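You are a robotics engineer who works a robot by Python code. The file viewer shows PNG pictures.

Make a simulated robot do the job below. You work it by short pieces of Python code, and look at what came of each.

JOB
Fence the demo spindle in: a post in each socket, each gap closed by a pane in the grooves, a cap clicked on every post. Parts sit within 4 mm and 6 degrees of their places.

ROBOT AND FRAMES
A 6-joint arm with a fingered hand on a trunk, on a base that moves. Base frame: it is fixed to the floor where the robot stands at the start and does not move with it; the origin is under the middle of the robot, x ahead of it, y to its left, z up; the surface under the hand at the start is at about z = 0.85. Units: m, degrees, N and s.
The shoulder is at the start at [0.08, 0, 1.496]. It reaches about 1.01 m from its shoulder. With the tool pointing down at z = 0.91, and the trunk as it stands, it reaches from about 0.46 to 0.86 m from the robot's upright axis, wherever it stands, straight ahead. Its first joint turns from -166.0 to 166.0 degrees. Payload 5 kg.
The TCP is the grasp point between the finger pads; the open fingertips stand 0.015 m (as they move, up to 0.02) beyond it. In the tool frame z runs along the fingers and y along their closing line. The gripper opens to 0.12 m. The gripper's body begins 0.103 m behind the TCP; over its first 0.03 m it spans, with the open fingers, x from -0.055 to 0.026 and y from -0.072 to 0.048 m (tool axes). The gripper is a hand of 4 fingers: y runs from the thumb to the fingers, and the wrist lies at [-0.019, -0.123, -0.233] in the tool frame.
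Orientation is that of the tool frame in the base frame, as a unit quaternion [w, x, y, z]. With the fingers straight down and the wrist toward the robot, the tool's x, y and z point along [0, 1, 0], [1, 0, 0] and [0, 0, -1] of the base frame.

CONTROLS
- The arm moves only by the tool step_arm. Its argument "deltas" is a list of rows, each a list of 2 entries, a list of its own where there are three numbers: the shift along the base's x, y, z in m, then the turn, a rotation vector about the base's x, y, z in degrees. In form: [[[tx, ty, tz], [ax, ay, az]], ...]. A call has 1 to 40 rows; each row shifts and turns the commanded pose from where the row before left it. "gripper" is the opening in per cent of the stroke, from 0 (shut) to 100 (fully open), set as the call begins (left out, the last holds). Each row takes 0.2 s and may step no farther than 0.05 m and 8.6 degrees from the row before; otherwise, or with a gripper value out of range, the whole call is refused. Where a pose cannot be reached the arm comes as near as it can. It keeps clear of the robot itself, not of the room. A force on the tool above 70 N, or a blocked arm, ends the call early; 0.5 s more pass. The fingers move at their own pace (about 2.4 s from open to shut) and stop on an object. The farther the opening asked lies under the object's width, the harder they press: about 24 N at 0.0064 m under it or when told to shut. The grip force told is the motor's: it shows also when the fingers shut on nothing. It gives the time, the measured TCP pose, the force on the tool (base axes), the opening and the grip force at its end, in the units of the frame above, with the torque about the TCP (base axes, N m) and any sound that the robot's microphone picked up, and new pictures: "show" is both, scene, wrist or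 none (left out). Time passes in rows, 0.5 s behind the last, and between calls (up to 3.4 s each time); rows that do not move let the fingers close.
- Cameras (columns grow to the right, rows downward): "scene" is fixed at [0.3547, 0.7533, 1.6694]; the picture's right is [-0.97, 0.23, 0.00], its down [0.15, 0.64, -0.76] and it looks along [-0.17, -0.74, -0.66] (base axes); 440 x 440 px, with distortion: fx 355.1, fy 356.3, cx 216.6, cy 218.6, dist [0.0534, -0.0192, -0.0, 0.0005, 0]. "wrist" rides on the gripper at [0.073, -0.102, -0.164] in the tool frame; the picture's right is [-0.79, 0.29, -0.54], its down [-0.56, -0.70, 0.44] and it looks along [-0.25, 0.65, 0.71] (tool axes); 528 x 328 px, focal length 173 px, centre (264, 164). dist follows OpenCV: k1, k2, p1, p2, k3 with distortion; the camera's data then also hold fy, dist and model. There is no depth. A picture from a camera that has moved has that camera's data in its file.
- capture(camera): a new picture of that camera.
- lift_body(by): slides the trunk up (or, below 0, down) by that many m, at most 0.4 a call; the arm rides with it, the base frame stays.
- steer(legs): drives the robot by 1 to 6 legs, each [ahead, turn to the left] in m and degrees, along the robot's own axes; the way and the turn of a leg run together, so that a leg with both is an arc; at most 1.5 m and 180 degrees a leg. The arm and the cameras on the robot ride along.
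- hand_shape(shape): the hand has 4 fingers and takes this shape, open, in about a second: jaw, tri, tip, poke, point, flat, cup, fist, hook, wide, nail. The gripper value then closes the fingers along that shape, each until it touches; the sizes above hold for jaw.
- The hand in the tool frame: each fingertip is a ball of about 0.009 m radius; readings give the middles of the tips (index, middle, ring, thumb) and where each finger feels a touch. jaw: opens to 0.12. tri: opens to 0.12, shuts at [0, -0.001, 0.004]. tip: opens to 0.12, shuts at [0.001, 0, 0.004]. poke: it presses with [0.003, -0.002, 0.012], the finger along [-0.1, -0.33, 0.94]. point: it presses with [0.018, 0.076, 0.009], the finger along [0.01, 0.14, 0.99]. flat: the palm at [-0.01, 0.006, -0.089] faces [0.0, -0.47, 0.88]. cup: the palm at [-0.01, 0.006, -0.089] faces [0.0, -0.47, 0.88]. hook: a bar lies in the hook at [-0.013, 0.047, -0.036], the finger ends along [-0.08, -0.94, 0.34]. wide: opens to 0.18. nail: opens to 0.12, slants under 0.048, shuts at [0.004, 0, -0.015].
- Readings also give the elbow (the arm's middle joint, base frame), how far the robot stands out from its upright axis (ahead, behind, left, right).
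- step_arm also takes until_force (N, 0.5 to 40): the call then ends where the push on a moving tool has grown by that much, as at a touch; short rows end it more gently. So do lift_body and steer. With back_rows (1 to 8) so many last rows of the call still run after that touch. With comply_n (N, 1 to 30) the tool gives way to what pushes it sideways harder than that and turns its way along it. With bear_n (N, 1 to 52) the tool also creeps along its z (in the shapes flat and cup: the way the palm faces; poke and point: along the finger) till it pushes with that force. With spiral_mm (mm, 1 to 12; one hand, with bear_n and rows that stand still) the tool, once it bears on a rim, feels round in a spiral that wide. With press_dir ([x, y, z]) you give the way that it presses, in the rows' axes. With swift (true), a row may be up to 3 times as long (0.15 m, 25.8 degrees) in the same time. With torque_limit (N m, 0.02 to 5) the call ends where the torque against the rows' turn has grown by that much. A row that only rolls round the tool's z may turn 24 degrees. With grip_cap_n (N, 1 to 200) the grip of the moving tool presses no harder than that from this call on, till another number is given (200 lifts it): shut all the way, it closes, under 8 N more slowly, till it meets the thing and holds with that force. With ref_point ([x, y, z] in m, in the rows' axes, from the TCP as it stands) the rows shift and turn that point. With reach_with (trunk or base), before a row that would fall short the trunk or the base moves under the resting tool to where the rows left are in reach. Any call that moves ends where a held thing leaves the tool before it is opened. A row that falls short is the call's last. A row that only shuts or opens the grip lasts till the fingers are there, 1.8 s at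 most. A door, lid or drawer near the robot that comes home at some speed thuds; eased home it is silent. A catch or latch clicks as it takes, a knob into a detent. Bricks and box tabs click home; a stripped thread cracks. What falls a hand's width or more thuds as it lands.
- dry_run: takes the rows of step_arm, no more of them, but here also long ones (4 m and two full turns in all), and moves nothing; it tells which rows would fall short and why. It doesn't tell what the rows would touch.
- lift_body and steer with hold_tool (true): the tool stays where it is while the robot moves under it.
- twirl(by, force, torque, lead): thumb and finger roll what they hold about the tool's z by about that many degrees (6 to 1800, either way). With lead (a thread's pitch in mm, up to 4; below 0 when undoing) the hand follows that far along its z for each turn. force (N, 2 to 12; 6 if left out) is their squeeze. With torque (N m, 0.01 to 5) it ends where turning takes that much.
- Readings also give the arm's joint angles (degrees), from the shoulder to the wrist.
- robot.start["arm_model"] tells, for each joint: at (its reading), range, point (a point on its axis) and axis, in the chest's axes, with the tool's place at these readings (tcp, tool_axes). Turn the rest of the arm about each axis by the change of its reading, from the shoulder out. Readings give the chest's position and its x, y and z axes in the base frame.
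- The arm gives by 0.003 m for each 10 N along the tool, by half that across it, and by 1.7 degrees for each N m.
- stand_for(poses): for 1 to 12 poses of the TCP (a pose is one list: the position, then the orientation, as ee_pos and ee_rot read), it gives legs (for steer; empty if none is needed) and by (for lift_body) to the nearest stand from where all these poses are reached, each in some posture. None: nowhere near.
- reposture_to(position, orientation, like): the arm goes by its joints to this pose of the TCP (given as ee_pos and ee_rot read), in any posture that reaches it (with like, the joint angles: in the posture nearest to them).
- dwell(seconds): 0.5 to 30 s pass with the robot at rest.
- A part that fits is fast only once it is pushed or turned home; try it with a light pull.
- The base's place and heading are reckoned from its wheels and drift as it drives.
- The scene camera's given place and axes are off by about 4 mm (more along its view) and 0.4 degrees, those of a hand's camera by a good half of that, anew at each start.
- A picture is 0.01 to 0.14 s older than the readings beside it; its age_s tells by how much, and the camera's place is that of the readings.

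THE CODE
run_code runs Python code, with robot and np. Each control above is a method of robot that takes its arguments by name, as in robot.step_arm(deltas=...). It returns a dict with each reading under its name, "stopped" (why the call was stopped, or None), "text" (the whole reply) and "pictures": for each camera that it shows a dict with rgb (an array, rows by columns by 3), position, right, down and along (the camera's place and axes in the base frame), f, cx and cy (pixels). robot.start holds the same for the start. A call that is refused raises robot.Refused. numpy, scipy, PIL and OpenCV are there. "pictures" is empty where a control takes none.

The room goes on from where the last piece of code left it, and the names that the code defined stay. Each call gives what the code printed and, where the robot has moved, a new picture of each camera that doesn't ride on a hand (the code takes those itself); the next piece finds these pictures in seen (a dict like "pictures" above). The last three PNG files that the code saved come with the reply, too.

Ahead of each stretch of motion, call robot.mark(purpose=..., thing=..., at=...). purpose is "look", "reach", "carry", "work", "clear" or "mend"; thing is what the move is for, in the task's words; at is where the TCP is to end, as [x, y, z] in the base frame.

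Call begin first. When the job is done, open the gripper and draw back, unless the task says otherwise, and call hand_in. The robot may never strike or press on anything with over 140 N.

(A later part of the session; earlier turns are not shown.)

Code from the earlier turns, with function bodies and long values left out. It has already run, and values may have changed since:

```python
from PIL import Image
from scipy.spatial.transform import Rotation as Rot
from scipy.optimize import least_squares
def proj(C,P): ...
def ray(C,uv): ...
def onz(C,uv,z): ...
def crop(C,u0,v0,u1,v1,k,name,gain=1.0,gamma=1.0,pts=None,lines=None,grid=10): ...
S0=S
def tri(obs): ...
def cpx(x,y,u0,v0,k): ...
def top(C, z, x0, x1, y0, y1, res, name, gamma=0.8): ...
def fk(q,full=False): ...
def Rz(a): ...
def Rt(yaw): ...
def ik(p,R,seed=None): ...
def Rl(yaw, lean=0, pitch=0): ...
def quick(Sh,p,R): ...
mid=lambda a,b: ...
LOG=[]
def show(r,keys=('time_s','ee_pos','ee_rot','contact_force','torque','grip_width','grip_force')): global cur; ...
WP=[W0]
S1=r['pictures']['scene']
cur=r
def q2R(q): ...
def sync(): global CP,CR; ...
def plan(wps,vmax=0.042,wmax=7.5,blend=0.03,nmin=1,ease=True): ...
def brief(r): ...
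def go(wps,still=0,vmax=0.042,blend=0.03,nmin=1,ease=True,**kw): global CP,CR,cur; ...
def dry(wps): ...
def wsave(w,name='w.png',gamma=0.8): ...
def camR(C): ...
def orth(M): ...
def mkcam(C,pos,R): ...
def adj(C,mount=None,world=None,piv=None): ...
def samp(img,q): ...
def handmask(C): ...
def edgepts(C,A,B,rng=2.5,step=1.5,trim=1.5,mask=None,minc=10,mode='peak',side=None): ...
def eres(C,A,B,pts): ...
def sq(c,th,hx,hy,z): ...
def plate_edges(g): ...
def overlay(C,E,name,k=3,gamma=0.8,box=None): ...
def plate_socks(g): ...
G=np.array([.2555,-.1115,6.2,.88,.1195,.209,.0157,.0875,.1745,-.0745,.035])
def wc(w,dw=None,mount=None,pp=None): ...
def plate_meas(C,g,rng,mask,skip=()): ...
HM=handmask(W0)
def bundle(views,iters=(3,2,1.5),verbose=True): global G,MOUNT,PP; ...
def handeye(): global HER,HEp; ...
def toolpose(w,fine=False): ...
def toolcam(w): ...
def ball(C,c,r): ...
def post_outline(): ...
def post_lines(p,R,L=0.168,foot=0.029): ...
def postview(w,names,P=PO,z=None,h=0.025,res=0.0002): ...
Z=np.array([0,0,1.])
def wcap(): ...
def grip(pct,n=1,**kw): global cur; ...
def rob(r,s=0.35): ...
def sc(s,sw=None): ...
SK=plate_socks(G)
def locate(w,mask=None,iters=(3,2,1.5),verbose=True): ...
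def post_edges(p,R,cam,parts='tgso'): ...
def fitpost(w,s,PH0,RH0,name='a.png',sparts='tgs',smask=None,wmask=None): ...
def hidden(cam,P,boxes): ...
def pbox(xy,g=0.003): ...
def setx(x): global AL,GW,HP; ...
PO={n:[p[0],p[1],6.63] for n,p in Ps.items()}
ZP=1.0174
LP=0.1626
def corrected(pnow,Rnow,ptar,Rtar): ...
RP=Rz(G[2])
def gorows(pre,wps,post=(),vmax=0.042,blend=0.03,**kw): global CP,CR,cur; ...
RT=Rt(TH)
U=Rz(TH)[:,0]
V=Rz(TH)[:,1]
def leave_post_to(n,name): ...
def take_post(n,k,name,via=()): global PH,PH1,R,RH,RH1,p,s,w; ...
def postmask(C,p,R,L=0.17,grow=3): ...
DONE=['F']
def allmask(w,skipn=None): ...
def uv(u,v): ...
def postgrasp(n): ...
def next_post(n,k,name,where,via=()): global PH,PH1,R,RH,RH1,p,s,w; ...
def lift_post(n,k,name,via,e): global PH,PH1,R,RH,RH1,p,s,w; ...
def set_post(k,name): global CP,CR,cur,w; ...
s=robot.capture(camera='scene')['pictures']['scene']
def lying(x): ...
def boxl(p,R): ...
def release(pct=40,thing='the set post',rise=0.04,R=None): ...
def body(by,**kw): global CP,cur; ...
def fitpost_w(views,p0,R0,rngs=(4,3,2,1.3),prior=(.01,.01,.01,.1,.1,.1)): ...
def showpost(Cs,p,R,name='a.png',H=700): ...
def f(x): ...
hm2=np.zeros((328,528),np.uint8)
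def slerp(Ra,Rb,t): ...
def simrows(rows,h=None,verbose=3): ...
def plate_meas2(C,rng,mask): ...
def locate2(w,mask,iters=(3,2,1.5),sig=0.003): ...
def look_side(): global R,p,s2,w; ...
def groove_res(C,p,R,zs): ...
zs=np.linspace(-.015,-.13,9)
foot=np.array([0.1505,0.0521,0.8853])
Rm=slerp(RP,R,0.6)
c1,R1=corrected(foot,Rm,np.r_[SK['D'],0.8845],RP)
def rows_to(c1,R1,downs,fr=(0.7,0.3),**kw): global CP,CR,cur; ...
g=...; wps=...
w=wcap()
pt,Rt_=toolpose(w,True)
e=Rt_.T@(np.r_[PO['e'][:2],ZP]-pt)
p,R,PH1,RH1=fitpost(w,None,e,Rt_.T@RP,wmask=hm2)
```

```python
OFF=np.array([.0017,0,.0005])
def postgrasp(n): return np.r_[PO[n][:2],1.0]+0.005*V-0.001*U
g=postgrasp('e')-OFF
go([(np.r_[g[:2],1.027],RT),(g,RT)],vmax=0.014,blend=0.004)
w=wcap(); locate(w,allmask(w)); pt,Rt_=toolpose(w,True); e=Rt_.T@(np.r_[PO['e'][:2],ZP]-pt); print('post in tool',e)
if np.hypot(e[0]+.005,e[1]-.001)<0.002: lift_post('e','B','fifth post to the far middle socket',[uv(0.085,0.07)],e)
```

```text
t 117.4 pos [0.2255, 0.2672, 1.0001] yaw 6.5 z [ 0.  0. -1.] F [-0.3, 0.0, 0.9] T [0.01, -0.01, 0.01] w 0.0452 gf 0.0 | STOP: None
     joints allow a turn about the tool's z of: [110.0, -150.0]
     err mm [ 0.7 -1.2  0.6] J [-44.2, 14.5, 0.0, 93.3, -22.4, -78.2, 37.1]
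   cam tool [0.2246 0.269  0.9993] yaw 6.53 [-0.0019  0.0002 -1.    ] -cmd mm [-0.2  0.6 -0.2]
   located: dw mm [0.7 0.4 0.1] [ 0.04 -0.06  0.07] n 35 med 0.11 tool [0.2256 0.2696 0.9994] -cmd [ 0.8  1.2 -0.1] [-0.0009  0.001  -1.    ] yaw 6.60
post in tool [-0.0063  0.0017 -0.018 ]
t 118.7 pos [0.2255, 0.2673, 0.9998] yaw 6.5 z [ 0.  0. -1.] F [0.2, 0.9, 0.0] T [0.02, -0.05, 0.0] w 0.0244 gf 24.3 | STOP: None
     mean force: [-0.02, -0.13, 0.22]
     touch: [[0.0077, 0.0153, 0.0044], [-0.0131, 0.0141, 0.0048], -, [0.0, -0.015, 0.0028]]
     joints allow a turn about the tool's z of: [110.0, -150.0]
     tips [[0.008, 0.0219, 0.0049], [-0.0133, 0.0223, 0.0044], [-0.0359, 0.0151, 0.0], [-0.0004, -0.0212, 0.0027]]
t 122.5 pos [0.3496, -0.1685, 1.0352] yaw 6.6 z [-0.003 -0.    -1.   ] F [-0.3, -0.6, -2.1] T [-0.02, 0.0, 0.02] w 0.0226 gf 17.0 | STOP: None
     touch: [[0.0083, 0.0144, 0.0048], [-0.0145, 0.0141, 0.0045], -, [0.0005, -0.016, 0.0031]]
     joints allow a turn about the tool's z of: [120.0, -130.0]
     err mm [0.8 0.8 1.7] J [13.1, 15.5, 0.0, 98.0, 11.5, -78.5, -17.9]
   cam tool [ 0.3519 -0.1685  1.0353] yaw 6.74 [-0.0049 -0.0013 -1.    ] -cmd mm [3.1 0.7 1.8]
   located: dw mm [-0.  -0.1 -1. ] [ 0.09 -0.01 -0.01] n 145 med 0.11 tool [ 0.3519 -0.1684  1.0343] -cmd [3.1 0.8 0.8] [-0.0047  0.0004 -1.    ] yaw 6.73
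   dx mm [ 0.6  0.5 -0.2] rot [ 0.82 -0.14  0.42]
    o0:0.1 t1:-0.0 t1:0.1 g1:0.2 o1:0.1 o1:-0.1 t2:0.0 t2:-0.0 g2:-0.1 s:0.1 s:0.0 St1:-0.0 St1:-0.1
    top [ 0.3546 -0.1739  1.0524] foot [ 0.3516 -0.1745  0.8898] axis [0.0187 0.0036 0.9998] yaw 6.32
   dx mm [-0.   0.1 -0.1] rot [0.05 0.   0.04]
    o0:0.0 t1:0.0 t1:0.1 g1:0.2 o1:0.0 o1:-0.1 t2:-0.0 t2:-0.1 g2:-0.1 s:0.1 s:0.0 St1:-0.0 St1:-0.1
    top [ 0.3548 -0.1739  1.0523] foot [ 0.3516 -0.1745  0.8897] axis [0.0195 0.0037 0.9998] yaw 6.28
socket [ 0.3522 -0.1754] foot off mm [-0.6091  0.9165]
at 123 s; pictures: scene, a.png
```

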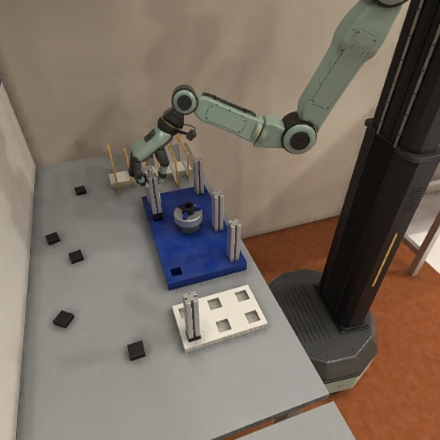

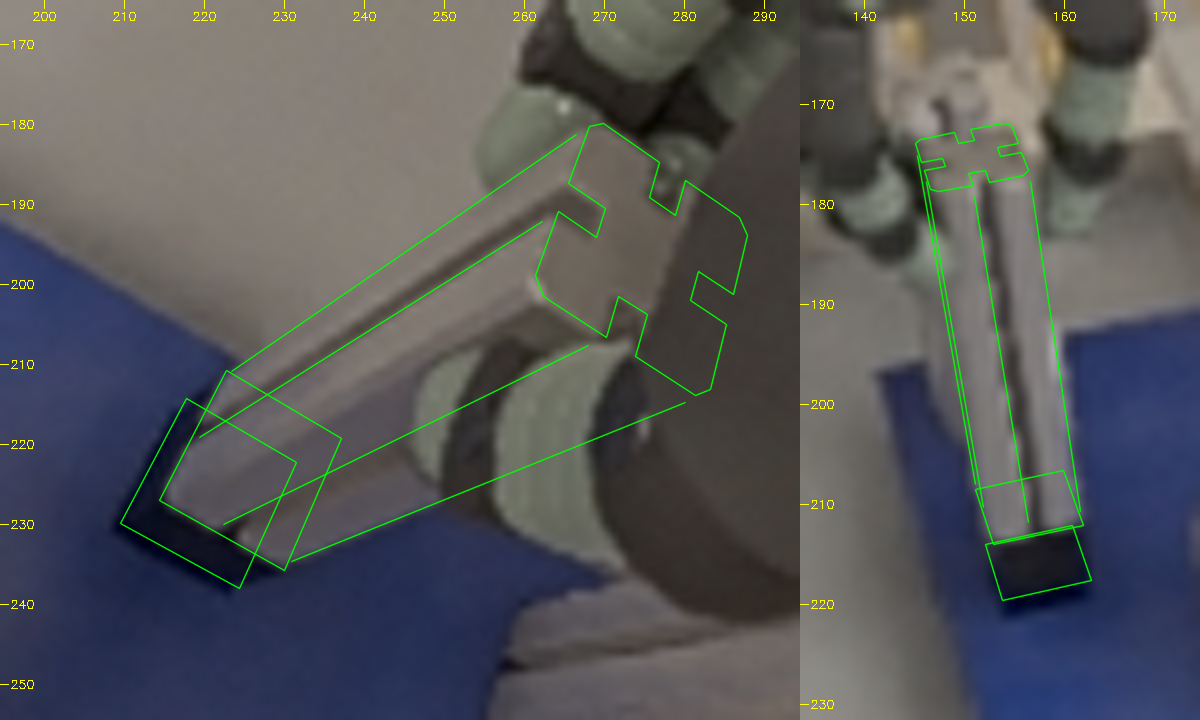

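```python
set_post('B','fifth post')
```

```text
correction mm [-2.2388 -1.4708 -3.7709]
t 125.0 pos [0.35, -0.1704, 0.9999] yaw 7.1 z [ 0.023 -0.001 -1.   ] F [-0.2, 1.1, 8.8] T [-0.01, 0.07, -0.03] w 0.0228 gf 18.2 | STOP: None
     touch: [[0.0073, 0.0143, 0.0043], [-0.0144, 0.0134, 0.0047], -, [0.0003, -0.0154, 0.0033]]
     joints allow a turn about the tool's z of: [160.0, -110.0]
   cam tool [ 0.3491 -0.1707  1.0006] yaw 7.11 [ 0.0257 -0.0024 -0.9997] -cmd mm [ 2.6 -0.   6.4]
   located: dw mm [ 0.5 -0.1 -1.7] [ 0.14 -0.04 -0.  ] n 156 med 0.11 tool [ 0.3497 -0.1705  0.9989] -cmd [3.2 0.2 4.7] [ 0.0264 -0.     -0.9997] yaw 7.11
   dx mm [-0.4  0.5 -0.3] rot [ 0.55  0.36 -0.53]
    o0:0.2 t1:-0.0 t1:-0.2 g1:0.0 o1:0.0 o1:-0.2 t2:0.2 t2:0.0 g2:-0.2 o2:0.7 s:-0.1 s:-0.2
    top [ 0.3526 -0.1763  1.0174] foot [ 0.3528 -0.1761  0.8548] axis [-0.0013 -0.0007  1.    ] yaw 7.19
SEATED
at 125 s; pictures: scene, a.png
```

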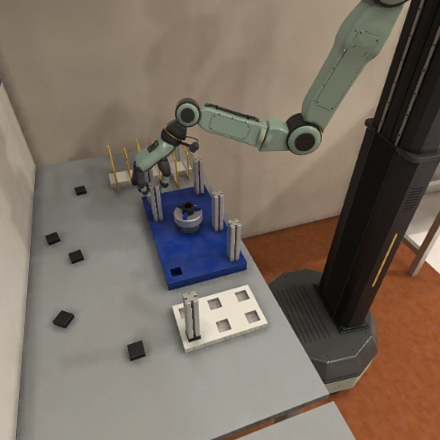

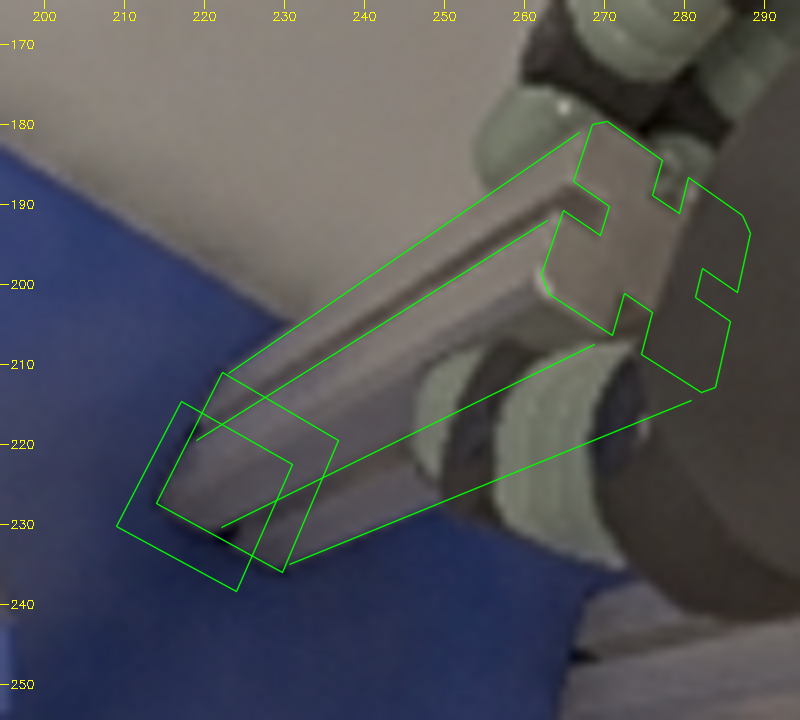

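```python
if release(pct=38):
    g=postgrasp('d')-np.array([.0014,.0011,0])
    go([(CP+0.045*Z,RT)],vmax=0.02)
    robot.mark(purpose='reach',thing='sixth post',at=g.tolist())
    r=gorows([],[(np.r_[CP[:2],1.065]+0.03*V,RT),(np.r_[g[:2],1.07],RT),(np.r_[g[:2],1.035],RT)],post=[-0.012*Z,-0.012*Z,-0.008*Z,(g[2]-1.003)*Z],blend=0.025)
    w=wcap(); locate(w,allmask(w)); pt,Rt_=toolpose(w,True); e=Rt_.T@(np.r_[PO['d'][:2],ZP]-pt); print('post in tool',e)
    if not r['stopped'] and abs(e[0]+.0053)<0.0015 and abs(e[1]-.001)<.002: lift_post('d','C','sixth post to the far left socket',[],e)
```

```text
t 127.3 pos [0.3503, -0.1715, 1.0003] yaw 7.1 z [ 0.023 -0.001 -1.   ] F [-0.2, -0.2, 0.3] T [0.0, -0.03, 0.0] w 0.0436 gf 0.0 | STOP: None
     mean force: [-0.21, 0.21, -0.02]
     joints allow a turn about the tool's z of: [160.0, -110.0]
     tips [[0.0078, 0.0314, 0.0047], [-0.0139, 0.0315, 0.0053], [-0.0358, 0.0313, 0.0], [-0.0004, -0.0329, 0.0032]]
t 128.5 pos [0.3467, -0.1705, 1.039] yaw 6.5 z [ 0.002 -0.004 -1.   ] F [0.7, -0.6, 0.1] T [-0.01, 0.02, 0.0] w 0.0447 gf 0.0 | STOP: None
     joints allow a turn about the tool's z of: [110.0, -130.0]
     err mm [ 0.2  0.2 -0.2] J [13.2, 15.1, 0.0, 99.2, 11.3, -79.0, -17.7]
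t 132.3 pos [0.3039, 0.2762, 0.9995] yaw 6.6 z [ 0.002 -0.004 -1.   ] F [-0.7, 0.5, -0.7] T [-0.03, -0.06, 0.01] w 0.0447 gf 0.0 | STOP: None
     joints allow a turn about the tool's z of: [70.0, -110.0]
     err mm [-0.7 -0.3 -0.5] J [-39.0, 23.9, 0.0, 79.1, -20.4, -71.9, 34.0]
   cam tool [0.3072 0.278  0.9984] yaw 6.59 [ 0.0008 -0.005  -1.    ] -cmd mm [ 2.6  1.5 -1.6]
   located: dw mm [-1.2  0.1 -0.1] [-0.01  0.07 -0.05] n 56 med 0.09 tool [0.3058 0.278  0.9981] -cmd [ 1.1  1.5 -1.9] [-0.0005 -0.0051 -1.    ] yaw 6.54
post in tool [-0.0055  0.0012 -0.0192]
t 133.6 pos [0.304, 0.2761, 0.9994] yaw 6.6 z [ 0.003 -0.005 -1.   ] F [0.3, 0.1, 0.3] T [0.03, 0.01, 0.02] w 0.0224 gf 18.8 | STOP: None
     mean force: [0.1, -0.08, 0.09]
     touch: [[0.0089, 0.0142, 0.0054], [-0.0153, 0.0146, 0.0051], -, [-0.0001, -0.0158, 0.0039]]
     joints allow a turn about the tool's z of: [70.0, -110.0]
     tips [[0.0082, 0.0204, 0.0056], [-0.0142, 0.0215, 0.0049], [-0.0362, 0.015, 0.0], [0.0, -0.0219, 0.0024]]
t 136.3 pos [0.3194, 0.0784, 1.0334] yaw 6.6 z [ 0.002 -0.004 -1.   ] F [-0.4, -0.2, -1.3] T [-0.02, 0.0, -0.02] w 0.0214 gf 12.8 | STOP: None
     touch: [[0.0078, 0.0138, 0.0044], [-0.0142, 0.0143, 0.0046], -, [0.0002, -0.0163, 0.0047]]
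     joints allow a turn about the tool's z of: [90.0, -160.0]
     err mm [-0.6  0.1 -0.1] J [-18.1, 12.9, 0.0, 101.4, -7.6, -78.1, 11.3]
   cam tool [0.32   0.0796 1.0343] yaw 6.69 [-0.0011 -0.0014 -1.    ] -cmd mm [0.  1.3 0.8]
   located: dw mm [ 0.3  0.3 -0.3] [ 0.06 -0.01  0.01] n 10 med 0.05 tool [0.3204 0.0801 1.034 ] -cmd [0.3 1.8 0.5] [-0.0009 -0.0003 -1.    ] yaw 6.70
   dx mm [ 0.3 -0.3 -0.1] rot [0.16 0.75 0.13]
    o0:-0.0 t1:0.1 t1:-0.0 g1:0.1 o1:0.1 o1:0.1 t2:0.1 t2:-0.1 g2:-0.1 s:-0.0 s:0.0 St1:-0.4 St1:-0.2
    top [0.3222 0.0751 1.0533] foot [0.3213 0.0771 0.8907] axis [ 0.0052 -0.0123  0.9999] yaw 6.58
   dx mm [ 0.  -0.1 -0.2] rot [-0.03 -0.    0.04]
    o0:0.0 t1:0.1 t1:-0.0 g1:0.1 o1:0.1 o1:0.1 t2:0.1 t2:-0.1 g2:-0.1 s:-0.0 s:0.0 St1:-0.4 St1:-0.2
    top [0.3221 0.0751 1.0534] foot [0.3213 0.0771 0.8908] axis [ 0.0047 -0.0123  0.9999] yaw 6.54
socket [0.3234 0.0729] foot off mm [-2.0588  4.1526]
at 136 s; pictures: scene, a.png
```

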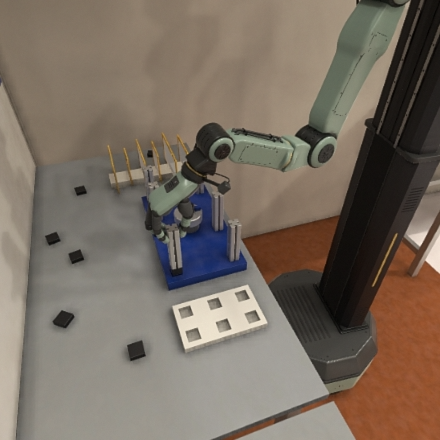

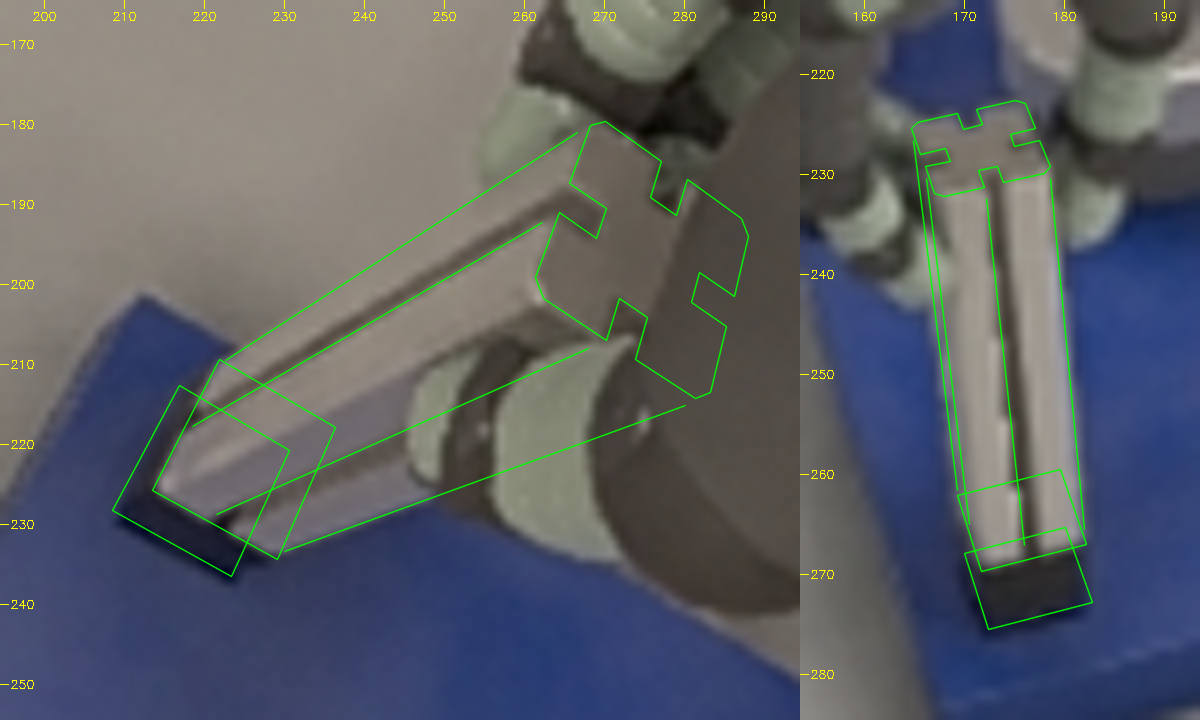

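```python
def bottom_edges(C,zb):
    c=sq(G[:2],G[2],G[4],G[5],zb); cen=c.mean(0); out=[]
    for i in range(4):
        A,B=c[i],c[(i+1)%4]
        if (C['position']-A)@((A+B)/2-cen)/np.linalg.norm((A+B)/2-cen)>0.015: out.append((A,B,cen))
    return out
def segpts(C,A,B,k=8,**kw):
    pts=[]
    for t0 in np.arange(k)/k: pts+=[(t0+t/k,q) for t,q in edgepts(C,A+t0*(B-A),A+(t0+1/k)*(B-A),**kw)]
    return pts
for v in WP[3:14]:
    if not np.any(v['dw']): continue
    C=wc(v,v['dw'])
    for A,B,cen in bottom_edges(C,0.849):
        pts=segpts(C,A,B,rng=2,step=3,mask=v.get('mask',HM))
        if len(pts)>8:
            r=least_squares(lambda z:rob(eres(C,np.r_[A[:2],z],np.r_[B[:2],z],pts)),[0.849],x_scale=1e-3); print(round(r.x[0],4),len(pts),end='; ')
Ls=[np.array([e[0],e[1]]) for e in plate_edges(G)]+[np.array([A,B]) for A,B,c in bottom_edges(wc(w),.849)]
crop(wc(w,w['dw']),110,185,350,328,6,'a.png',gamma=0.7,lines=Ls)
print('\nheld',groove_res(sc(s),p,R,zs))
```

```text
0.8494 28; 0.8487 26; 0.8479 25; 0.8494 72; 0.8488 73; 0.8491 75; 0.849 9; 
held [ 0.06 -0.02 -0.    0.04 -0.04  0.06 -0.08  0.06 -0.01]
at 136 s; pictures: a.png
```

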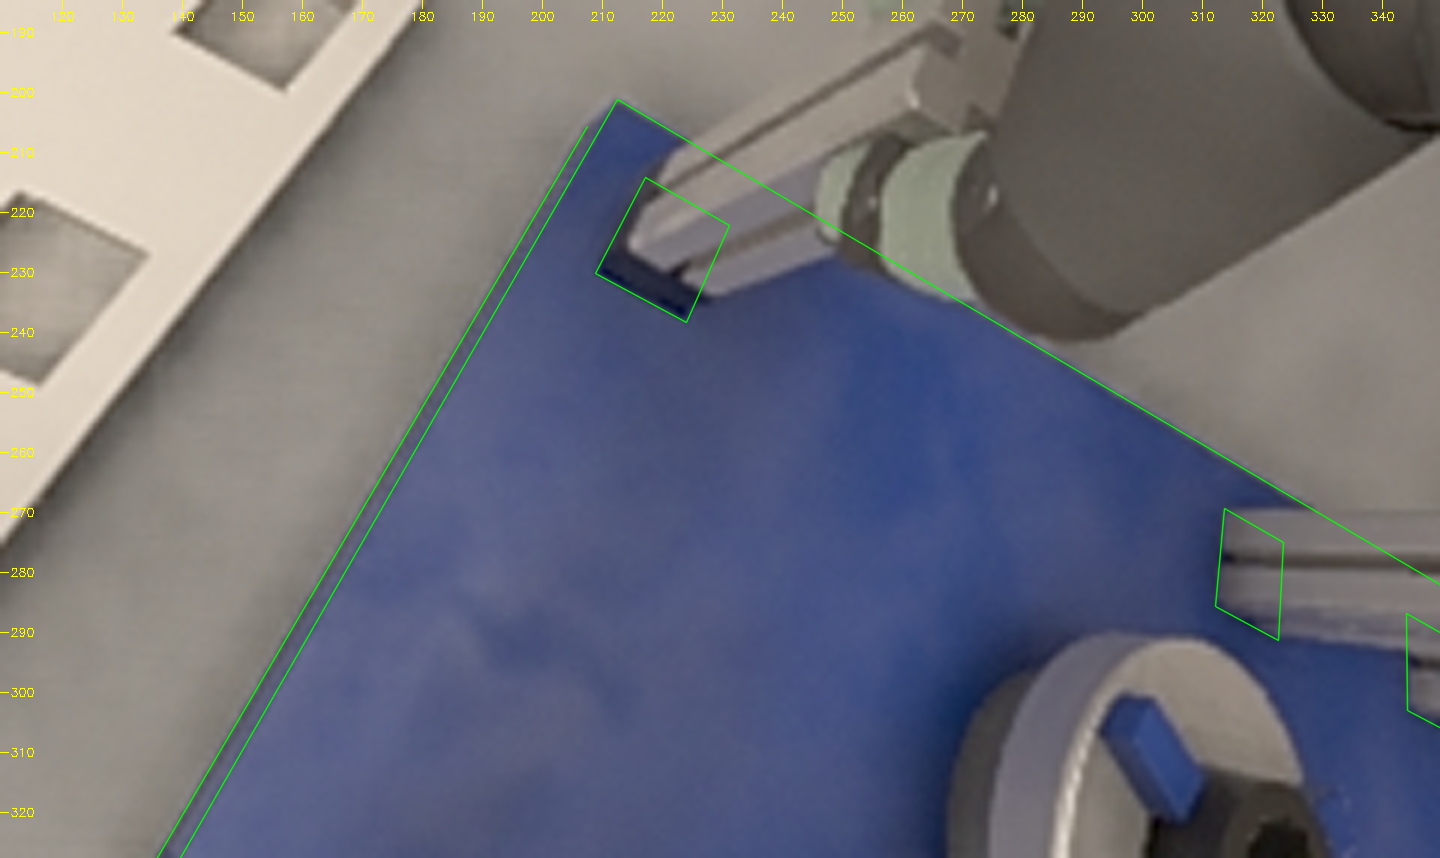

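```python
def plate_meas3(C,rng,mask):
    M=[]
    for A,B,ref,n in plate_edges(G):
        if n[0]=='P':
            o=(A+B)/2-ref
            if (C['position']-A)@o>0: continue
            pts=segpts(C,A,B,rng=rng,step=3,mask=mask,side=ref)
        elif n[0] in DONE: continue
        else: pts=edgepts(C,A,B,rng=rng,mask=mask,side=ref,mode='first',trim=2)
        if len(pts)>=2: M.append((A,B,pts))
    for A,B,cen in bottom_edges(C,0.849):
        pts=segpts(C,A,B,rng=rng,step=3,mask=mask)
        if len(pts)>=2: M.append((A,B,pts))
    return M
def locate(w,mask=None,iters=(3,2,1.5),sig=0.001,extra=None):
    mask=HM if mask is None else mask; w['mask']=mask
    for rng in iters:
        M=plate_meas3(wc(w,w['dw']),rng,mask)+(extra(wc(w,w['dw']),rng) if extra else [])
        if not M: print('   nothing to locate by'); return
        f=lambda x:np.r_[rob(np.concatenate([eres(wc(w,x),A,B,pts) for A,B,pts in M]))*.6,x/np.array([sig]*3+[.002]*3)]
        r=least_squares(f,w['dw'],x_scale=1e-3); w['dw']=r.x
    p,R=toolpose(w,True)
    print('   located: dw mm',(r.x[:3]*1000).round(1),np.degrees(r.x[3:]).round(2),'n',len(r.fun)-6,'med %.2f'%(np.median(np.abs(r.fun[:-6]))/.6*.35),'tool',p,'-cmd',((p-w['cmd'][0])*1000).round(1),R[:,2],'yaw %.2f'%np.degrees(np.arctan2(R[1,1],R[0,1])))
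locate(w,w['mask'])
p,R,PH1,RH1=fitpost(w,s,PH1,RH1,sparts='t',name=None); print('foot off mm',((p-R[:,2]*LP)[:2]-SK['C'])*1000)
set_post('C','sixth post')
```

```text
located: dw mm [ 0.3 -0.  -0.3] [ 0.05 -0.02 -0.01] n 46 med 0.03 tool [0.3204 0.0797 1.0339] -cmd [0.4 1.4 0.4] [-0.0008 -0.0006 -1.    ] yaw 6.68
   dx mm [ 0.  -0.1 -0.1] rot [-0.02 -0.    0.01]
    o0:0.0 t1:0.1 t1:-0.0 g1:0.1 o1:0.1 o1:0.1 t2:0.1 t2:-0.1 g2:-0.1 s:-0.0 s:0.0 St1:-0.2 St1:-0.1
    top [0.322  0.0747 1.0534] foot [0.3214 0.0767 0.8909] axis [ 0.0042 -0.012   0.9999] yaw 6.51
foot off mm [-1.9939  3.7584]
correction mm [ 1.3873 -2.0355 -4.8797]
t 138.0 pos [0.3229, 0.0766, 1.0266] yaw 6.8 z [ 0.01  -0.009 -1.   ] F [0.6, -1.0, 0.5] T [0.0, -0.02, 0.0] w 0.022 gf 17.2 | STOP: stopped in row 6: the force on the tool changed by as much as was asked; the commanded pose now lies on the row's line, as far along as the tool got
     touch: [[0.0082, 0.0145, 0.0061], [-0.0143, 0.0132, 0.0044], -, [0.0007, -0.0154, 0.0039]]
     joints allow a turn about the tool's z of: [100.0, -150.0]
     stopped in row 6: the force on the tool changed by as much as was asked; the commanded pose now lies on the row's line, as far along as the tool got
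   cam tool [0.3233 0.0786 1.0262] yaw 6.89 [ 0.0121 -0.0074 -0.9999] -cmd mm [ 0.4  2.  -0.4]
   located: dw mm [ 0.5 -1.  -0. ] [-0.05 -0.03  0.02] n 50 med 0.05 tool [0.3239 0.0775 1.0263] -cmd [ 1.   0.9 -0.3] [ 0.0127 -0.0083 -0.9999] yaw 6.90
   dx mm [-0.1  0.4 -0.1] rot [ 0.44 -0.24 -0.64]
    o0:-0.0 t1:-0.0 t1:-0.0 g1:0.1 o1:0.1 o1:-0.0 t2:0.1 t2:-0.0 g2:-0.1 s:-0.1 s:-0.1
    top [0.3257 0.0727 1.046 ] foot [0.326  0.0725 0.8834] axis [-0.0019  0.0009  1.    ] yaw 7.36
NOT SEATED
at 138 s; pictures: scene, a.png
```

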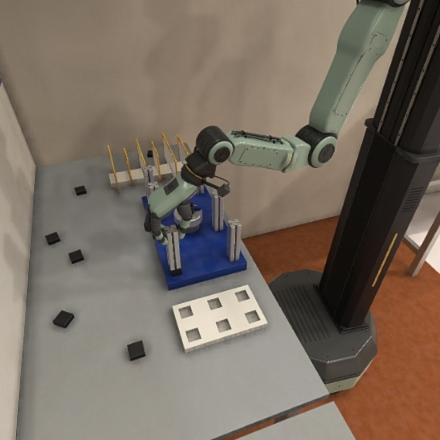

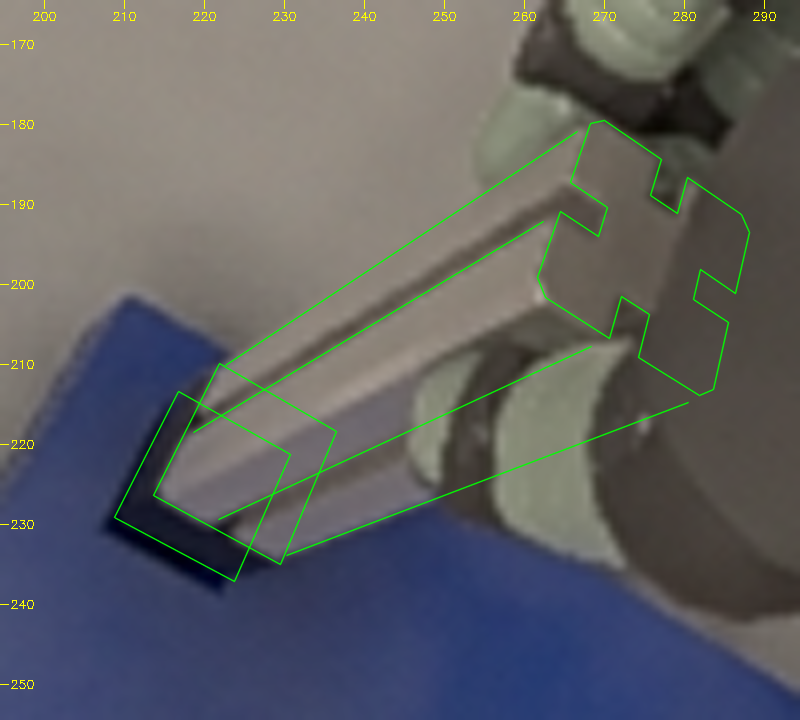

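```python
robot.mark(purpose='mend',thing='sixth post into its socket',at=[0.321,0.077,0.998])
print(groove_res(sc(seen['scene']),np.array([0.3257,0.0727,1.046]),RP,zs))
rows_to(CP+np.array([-.0026,.0003,.0015]),CR,(0,.002,.003,.005,.005,.005,.005,.005,.003),until_force=8)
w=wcap(); locate(w,allmask(w)|postmask(wc(w),np.r_[SK['C'],ZP+.02],RP))
p2,R2,_,_=fitpost(w,None,PH1,RH1)
```

```text
[0.44 0.3  0.51 0.15 0.17 0.09 0.18 0.14 0.11]
t 141.0 pos [0.3191, 0.076, 0.999] yaw 7.0 z [ 0.005 -0.015 -1.   ] F [0.6, 0.4, 1.5] T [-0.01, -0.03, 0.01] w 0.0223 gf 16.3 | STOP: stopped in row 11: the force on the tool changed by as much as was asked; the commanded pose now lies on the row's line, as far along as the tool got
     touch: [[0.008, 0.0138, 0.0048], [-0.014, 0.0143, 0.0044], -, [0.0011, -0.0158, 0.0039]]
     joints allow a turn about the tool's z of: [130.0, -140.0]
     stopped in row 11: the force on the tool changed by as much as was asked; the commanded pose now lies on the row's line, as far along as the tool got
   cam tool [0.3197 0.0769 0.9987] yaw 6.92 [ 0.0018 -0.0149 -0.9999] -cmd mm [ 0.6  0.9 -0.3]
   located: dw mm [ 0.8  0.1 -0.1] [ 0.04 -0.05  0.02] n 51 med 0.04 tool [0.3207 0.0771 0.9987] -cmd [ 1.6  1.1 -0.3] [ 0.0027 -0.0141 -0.9999] yaw 6.94
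   dx mm [-0.2  0.1 -0. ] rot [-0.54  0.25  0.04]
    o0:-0.0 t1:0.2 t1:-0.2 g1:0.1 o1:0.1 o1:0.0 t2:-0.0 t2:0.0 g2:-0.1 s:0.1 s:0.1
    top [0.3225 0.0722 1.0183] foot [0.3238 0.0728 0.8557] axis [-0.0081 -0.0039  1.    ] yaw 6.73
at 141 s; pictures: scene, a.png
```

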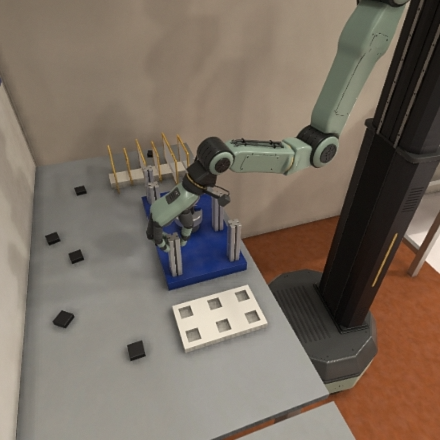

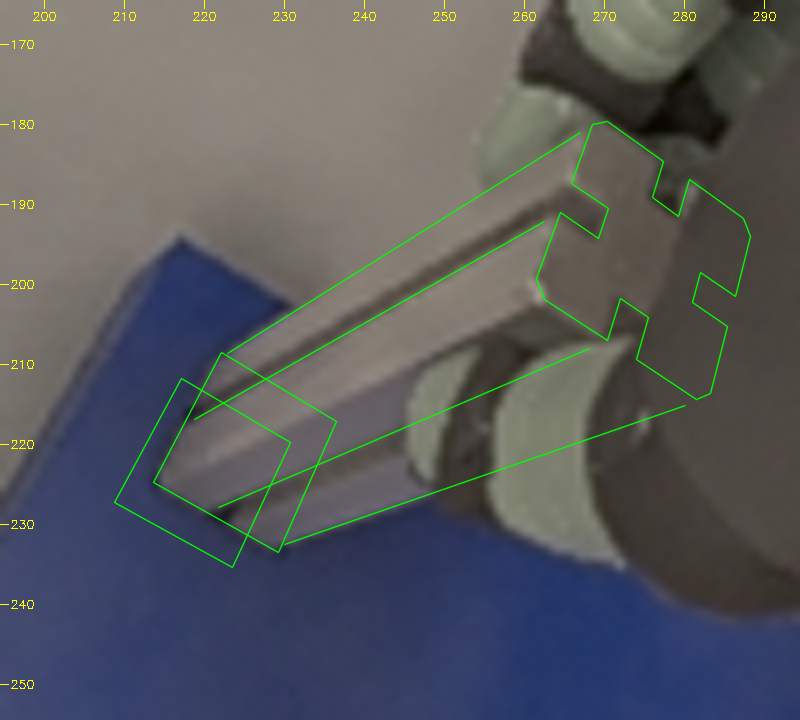

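```python
DONE.append('C')
for i,v in enumerate(WP): print(i,toolpose(v)[0],(v['dw'][:3]*1000).round(1))
crop(WP[9],250,200,390,300,8,'a.png',gamma=0.8);
crop(WP[3],250,205,390,328,8,'b.png',gamma=0.8);
```

```text
0 [ 0.4613 -0.3407  1.1365] [8.7 7.5 0.5]
1 [ 0.3503 -0.3393  1.192 ] [ 7.2  4.6 -0.2]
2 [ 0.3603 -0.3289  1.1917] [ 0.1 -0.  -0. ]
3 [ 0.2853 -0.1476  1.1485] [-0.3 -0.2 -0.2]
4 [0.2132 0.0201 1.1095] [ 0.5 -0.4  0.3]
5 [0.1545 0.1809 1.0636] [ 0.  -0.3  0.9]
6 [0.1553 0.1876 1.0003] [ 0.7  0.2 -0.8]
7 [0.1555 0.1881 1.0004] [ 0.1  0.4 -0.2]
8 [0.1574 0.1884 1.0544] [0. 0. 0.]
9 [ 0.1879 -0.2899  1.0333] [ 0.8 -0.7  0.1]
10 [ 0.1895 -0.2904  1.0009] [-0.8 -0.7 -0.1]
11 [ 0.1879 -0.2914  0.9991] [0.3 0.2 0.8]
12 [0.3155 0.2082 1.0292] [-0.4 -0.2 -0.2]
13 [ 0.3644 -0.2716  1.0334] [ 0.   1.4 -1. ]
14 [ 0.3621 -0.2706  1.0012] [ 0.1  0.2 -0.8]
15 [0.2342 0.1994 1.0301] [ 0.3  0.1 -0.5]
16 [ 0.3506 -0.1703  1.0351] [ 0.8 -0.2 -1.2]
17 [ 0.3516 -0.1732  1.0004] [ 0.4  0.4 -1.3]
18 [0.1478 0.2598 0.9997] [0.1 0.1 0.2]
19 [ 0.166  -0.0784  1.033 ] [ 0.1  0.2 -0.1]
20 [ 0.1622 -0.0813  1.0004] [ 0.9 -0.5 -0.2]
21 [ 0.4529 -0.15    1.1292] [0. 0. 0.]
22 [ 0.4537 -0.1493  0.9404] [0. 0. 0.]
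23 [ 0.4591 -0.1516  0.8878] [0. 0. 0.]
24 [ 0.4576 -0.1516  0.8888] [0. 0. 0.]
25 [ 0.4586 -0.1507  1.1247] [0. 0. 0.]
26 [0.1354 0.0523 1.2778] [0. 0. 0.]
27 [0.1356 0.054  1.0167] [ 1.6  2.  -1. ]
28 [0.135  0.0503 1.001 ] [ 0.7  2.1 -1.2]
29 [0.1339 0.0509 0.97  ] [ 2.1  2.2 -0.1]
30 [0.2305 0.2664 1.0362] [-0.   0.2 -0.3]
31 [0.2246 0.269  0.9993] [0.7 0.4 0.1]
32 [ 0.3519 -0.1685  1.0353] [-0.  -0.1 -1. ]
33 [ 0.3491 -0.1707  1.0006] [ 0.5 -0.1 -1.7]
34 [0.3072 0.278  0.9984] [-1.2  0.1 -0.1]
35 [0.32   0.0796 1.0343] [ 0.3 -0.  -0.3]
36 [0.3233 0.0786 1.0262] [ 0.5 -1.  -0. ]
37 [0.3197 0.0769 0.9987] [ 0.8  0.1 -0.1]
at 141 s; pictures: a.png, b.png
```

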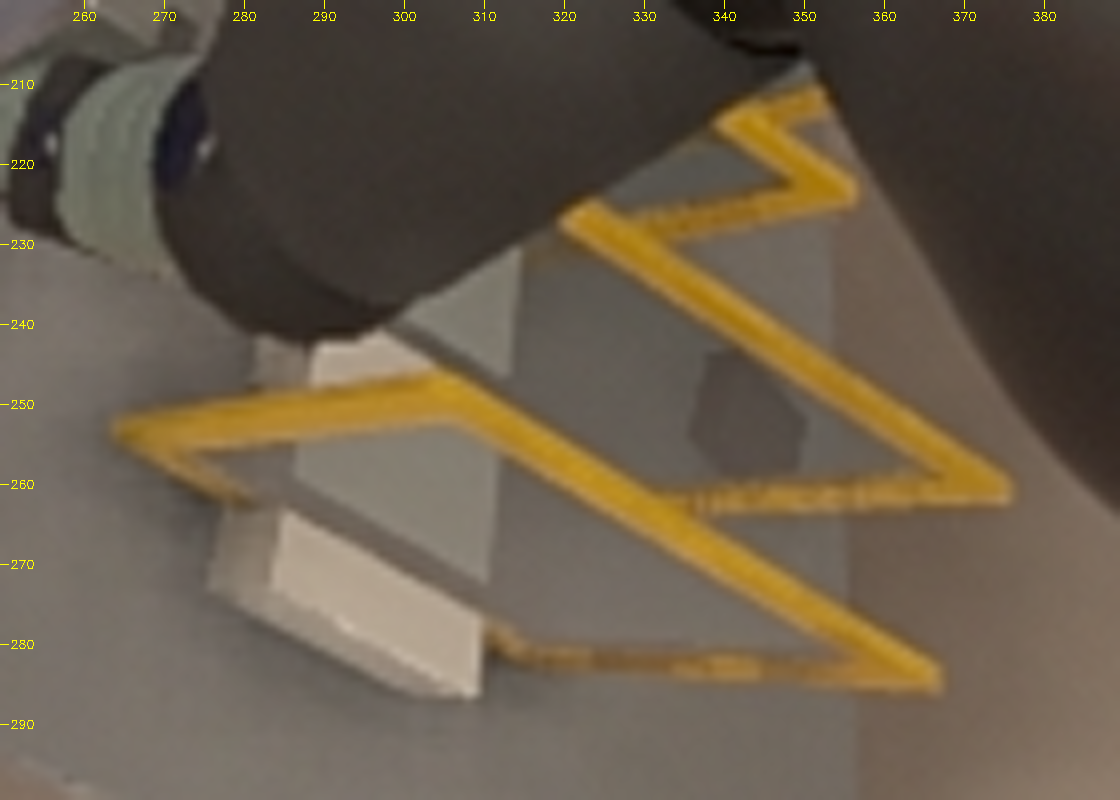

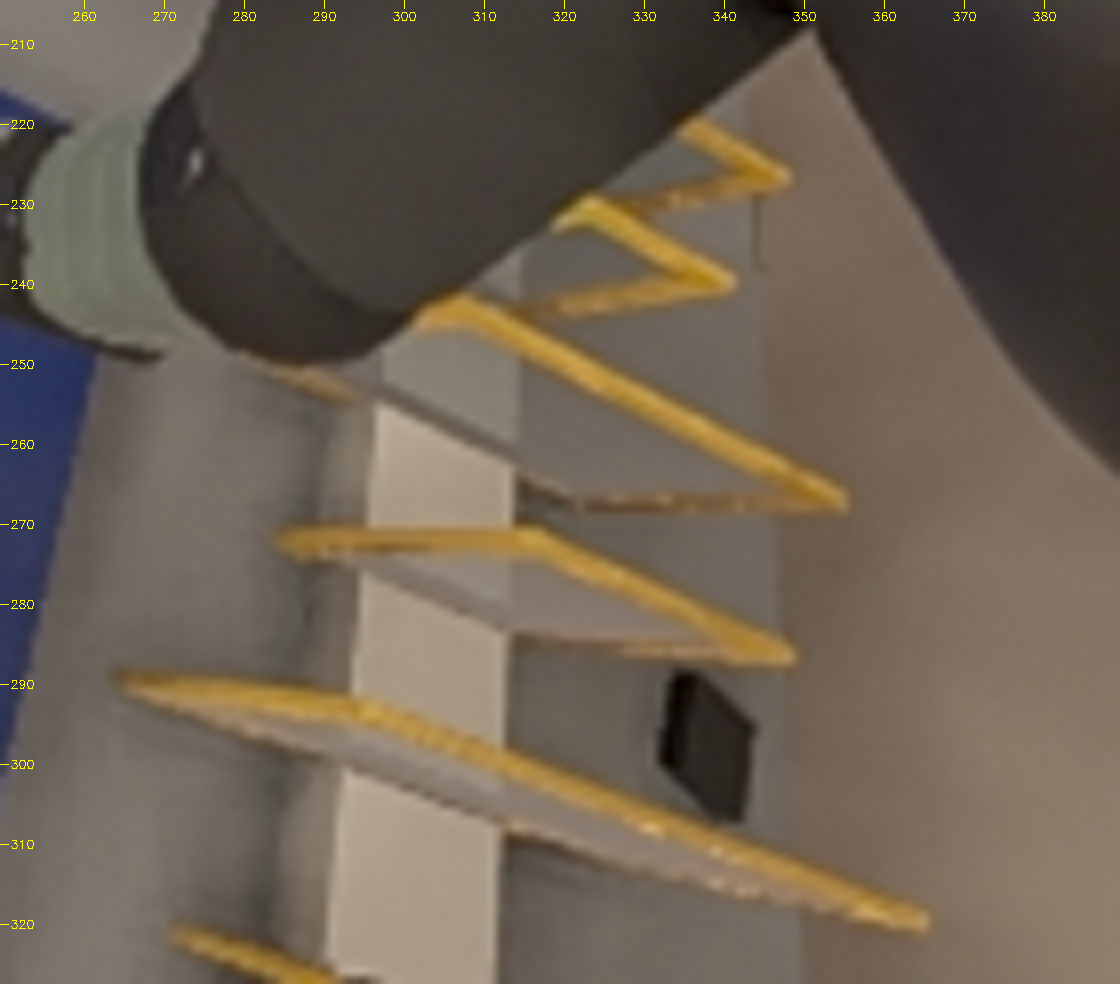

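```python
def yel(C):
    if '_y' not in C or C['_y'] is None:
        f=C['rgb'].astype(np.float32); y=(0.35*f[...,0]+0.65*f[...,1]-f[...,2]); C['_y']=np.repeat(y[...,None],3,2)/1.732
    D=dict(C); D['_f']=C['_y']; return D
for v in WP: yel(v)
yel(S0)
PT_,PHt=0.004,0.122
def pane_sil(p,R,Wd,cam,Hh=None,t=None):
    """outer silhouette edges of a pane (p: middle of its top edge; R: x normal, y along, z up) in its frame"""
    Hh=Hh or PHt; t=t or PT_; c=R.T@(cam-p); E=[]; sx=np.sign(c[0])*t/2; h=Wd/2
    x=-sx if c[2]>0 else sx;   E.append((np.array([x,-h,0]),np.array([x,h,0]),'T'))
    x=-sx if c[2]<-Hh else sx; E.append((np.array([x,-h,-Hh]),np.array([x,h,-Hh]),'B'))
    x=-sx if c[1]>h else sx;   E.append((np.array([x,h,-Hh]),np.array([x,h,0]),'L'))
    x=-sx if c[1]<-h else sx;  E.append((np.array([x,-h,-Hh]),np.array([x,-h,0]),'R'))
    return E
def pane_lines(p,R,Wd,Hh=None,t=None):
    Hh=Hh or PHt; t=t or PT_; h=Wd/2; o=np.array([[-h,0],[h,0],[h,-Hh],[-h,-Hh],[-h,0]])
    return [p+np.c_[np.full(5,x),o]@R.T for x in(-t/2,t/2)]
def yedge(C,A,B,ref,rng,mask,minc=5,step=2.5,trim=3):
    """outer edge of a yellow bar: yellow must lie on the side of ref"""
    Y=yel(C); pts=segpts(Y,A,B,k=2,rng=rng,step=step,trim=trim/2,mask=mask,side=ref,mode='near',minc=minc); out=[]
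    if not pts: return out
    a,b=proj(C,[A,B]); d=(b-a)/np.linalg.norm(b-a); n=np.array([-d[1],d[0]])
    if (proj(C,ref)[0]-a)@n<0: n=-n
    for t,q in pts:
        i=samp(Y['_f'],q+n*1.0)[0]; o=samp(Y['_f'],q-n*1.5)[0]
        if i>o+4 and o<i*0.6+4: out.append((t,q))
    return out
PW={1:.155,2:.08,3:.19,4:.12,5:.23,6:.155}
PN={i:np.r_[uv(0.1894-0.055*(i-1),-0.3712),0.976] for i in PW}; PR={i:RP.copy() for i in PW}
ims=[]
for i,box in ((3,(250,205,390,328)),(9,(250,200,390,323)),(2,(170,185,310,308)),(4,(300,205,440,328))):
    ims.append(crop(wc(WP[i],WP[i]['dw']),*box,5,None,gamma=0.8,grid=20,lines=sum([pane_lines(PN[j],PR[j],PW[j])[:1] for j in PW],[])))
Image.fromarray(np.vstack([np.hstack(ims[:2]),np.hstack(ims[2:])])).save('a.png')
crop(sc(S1),100,120,205,205,10,'b.png',lines=sum([pane_lines(PN[j],PR[j],PW[j])[:1] for j in PW],[]));
```

```text
at 141 s; pictures: a.png, b.png
```

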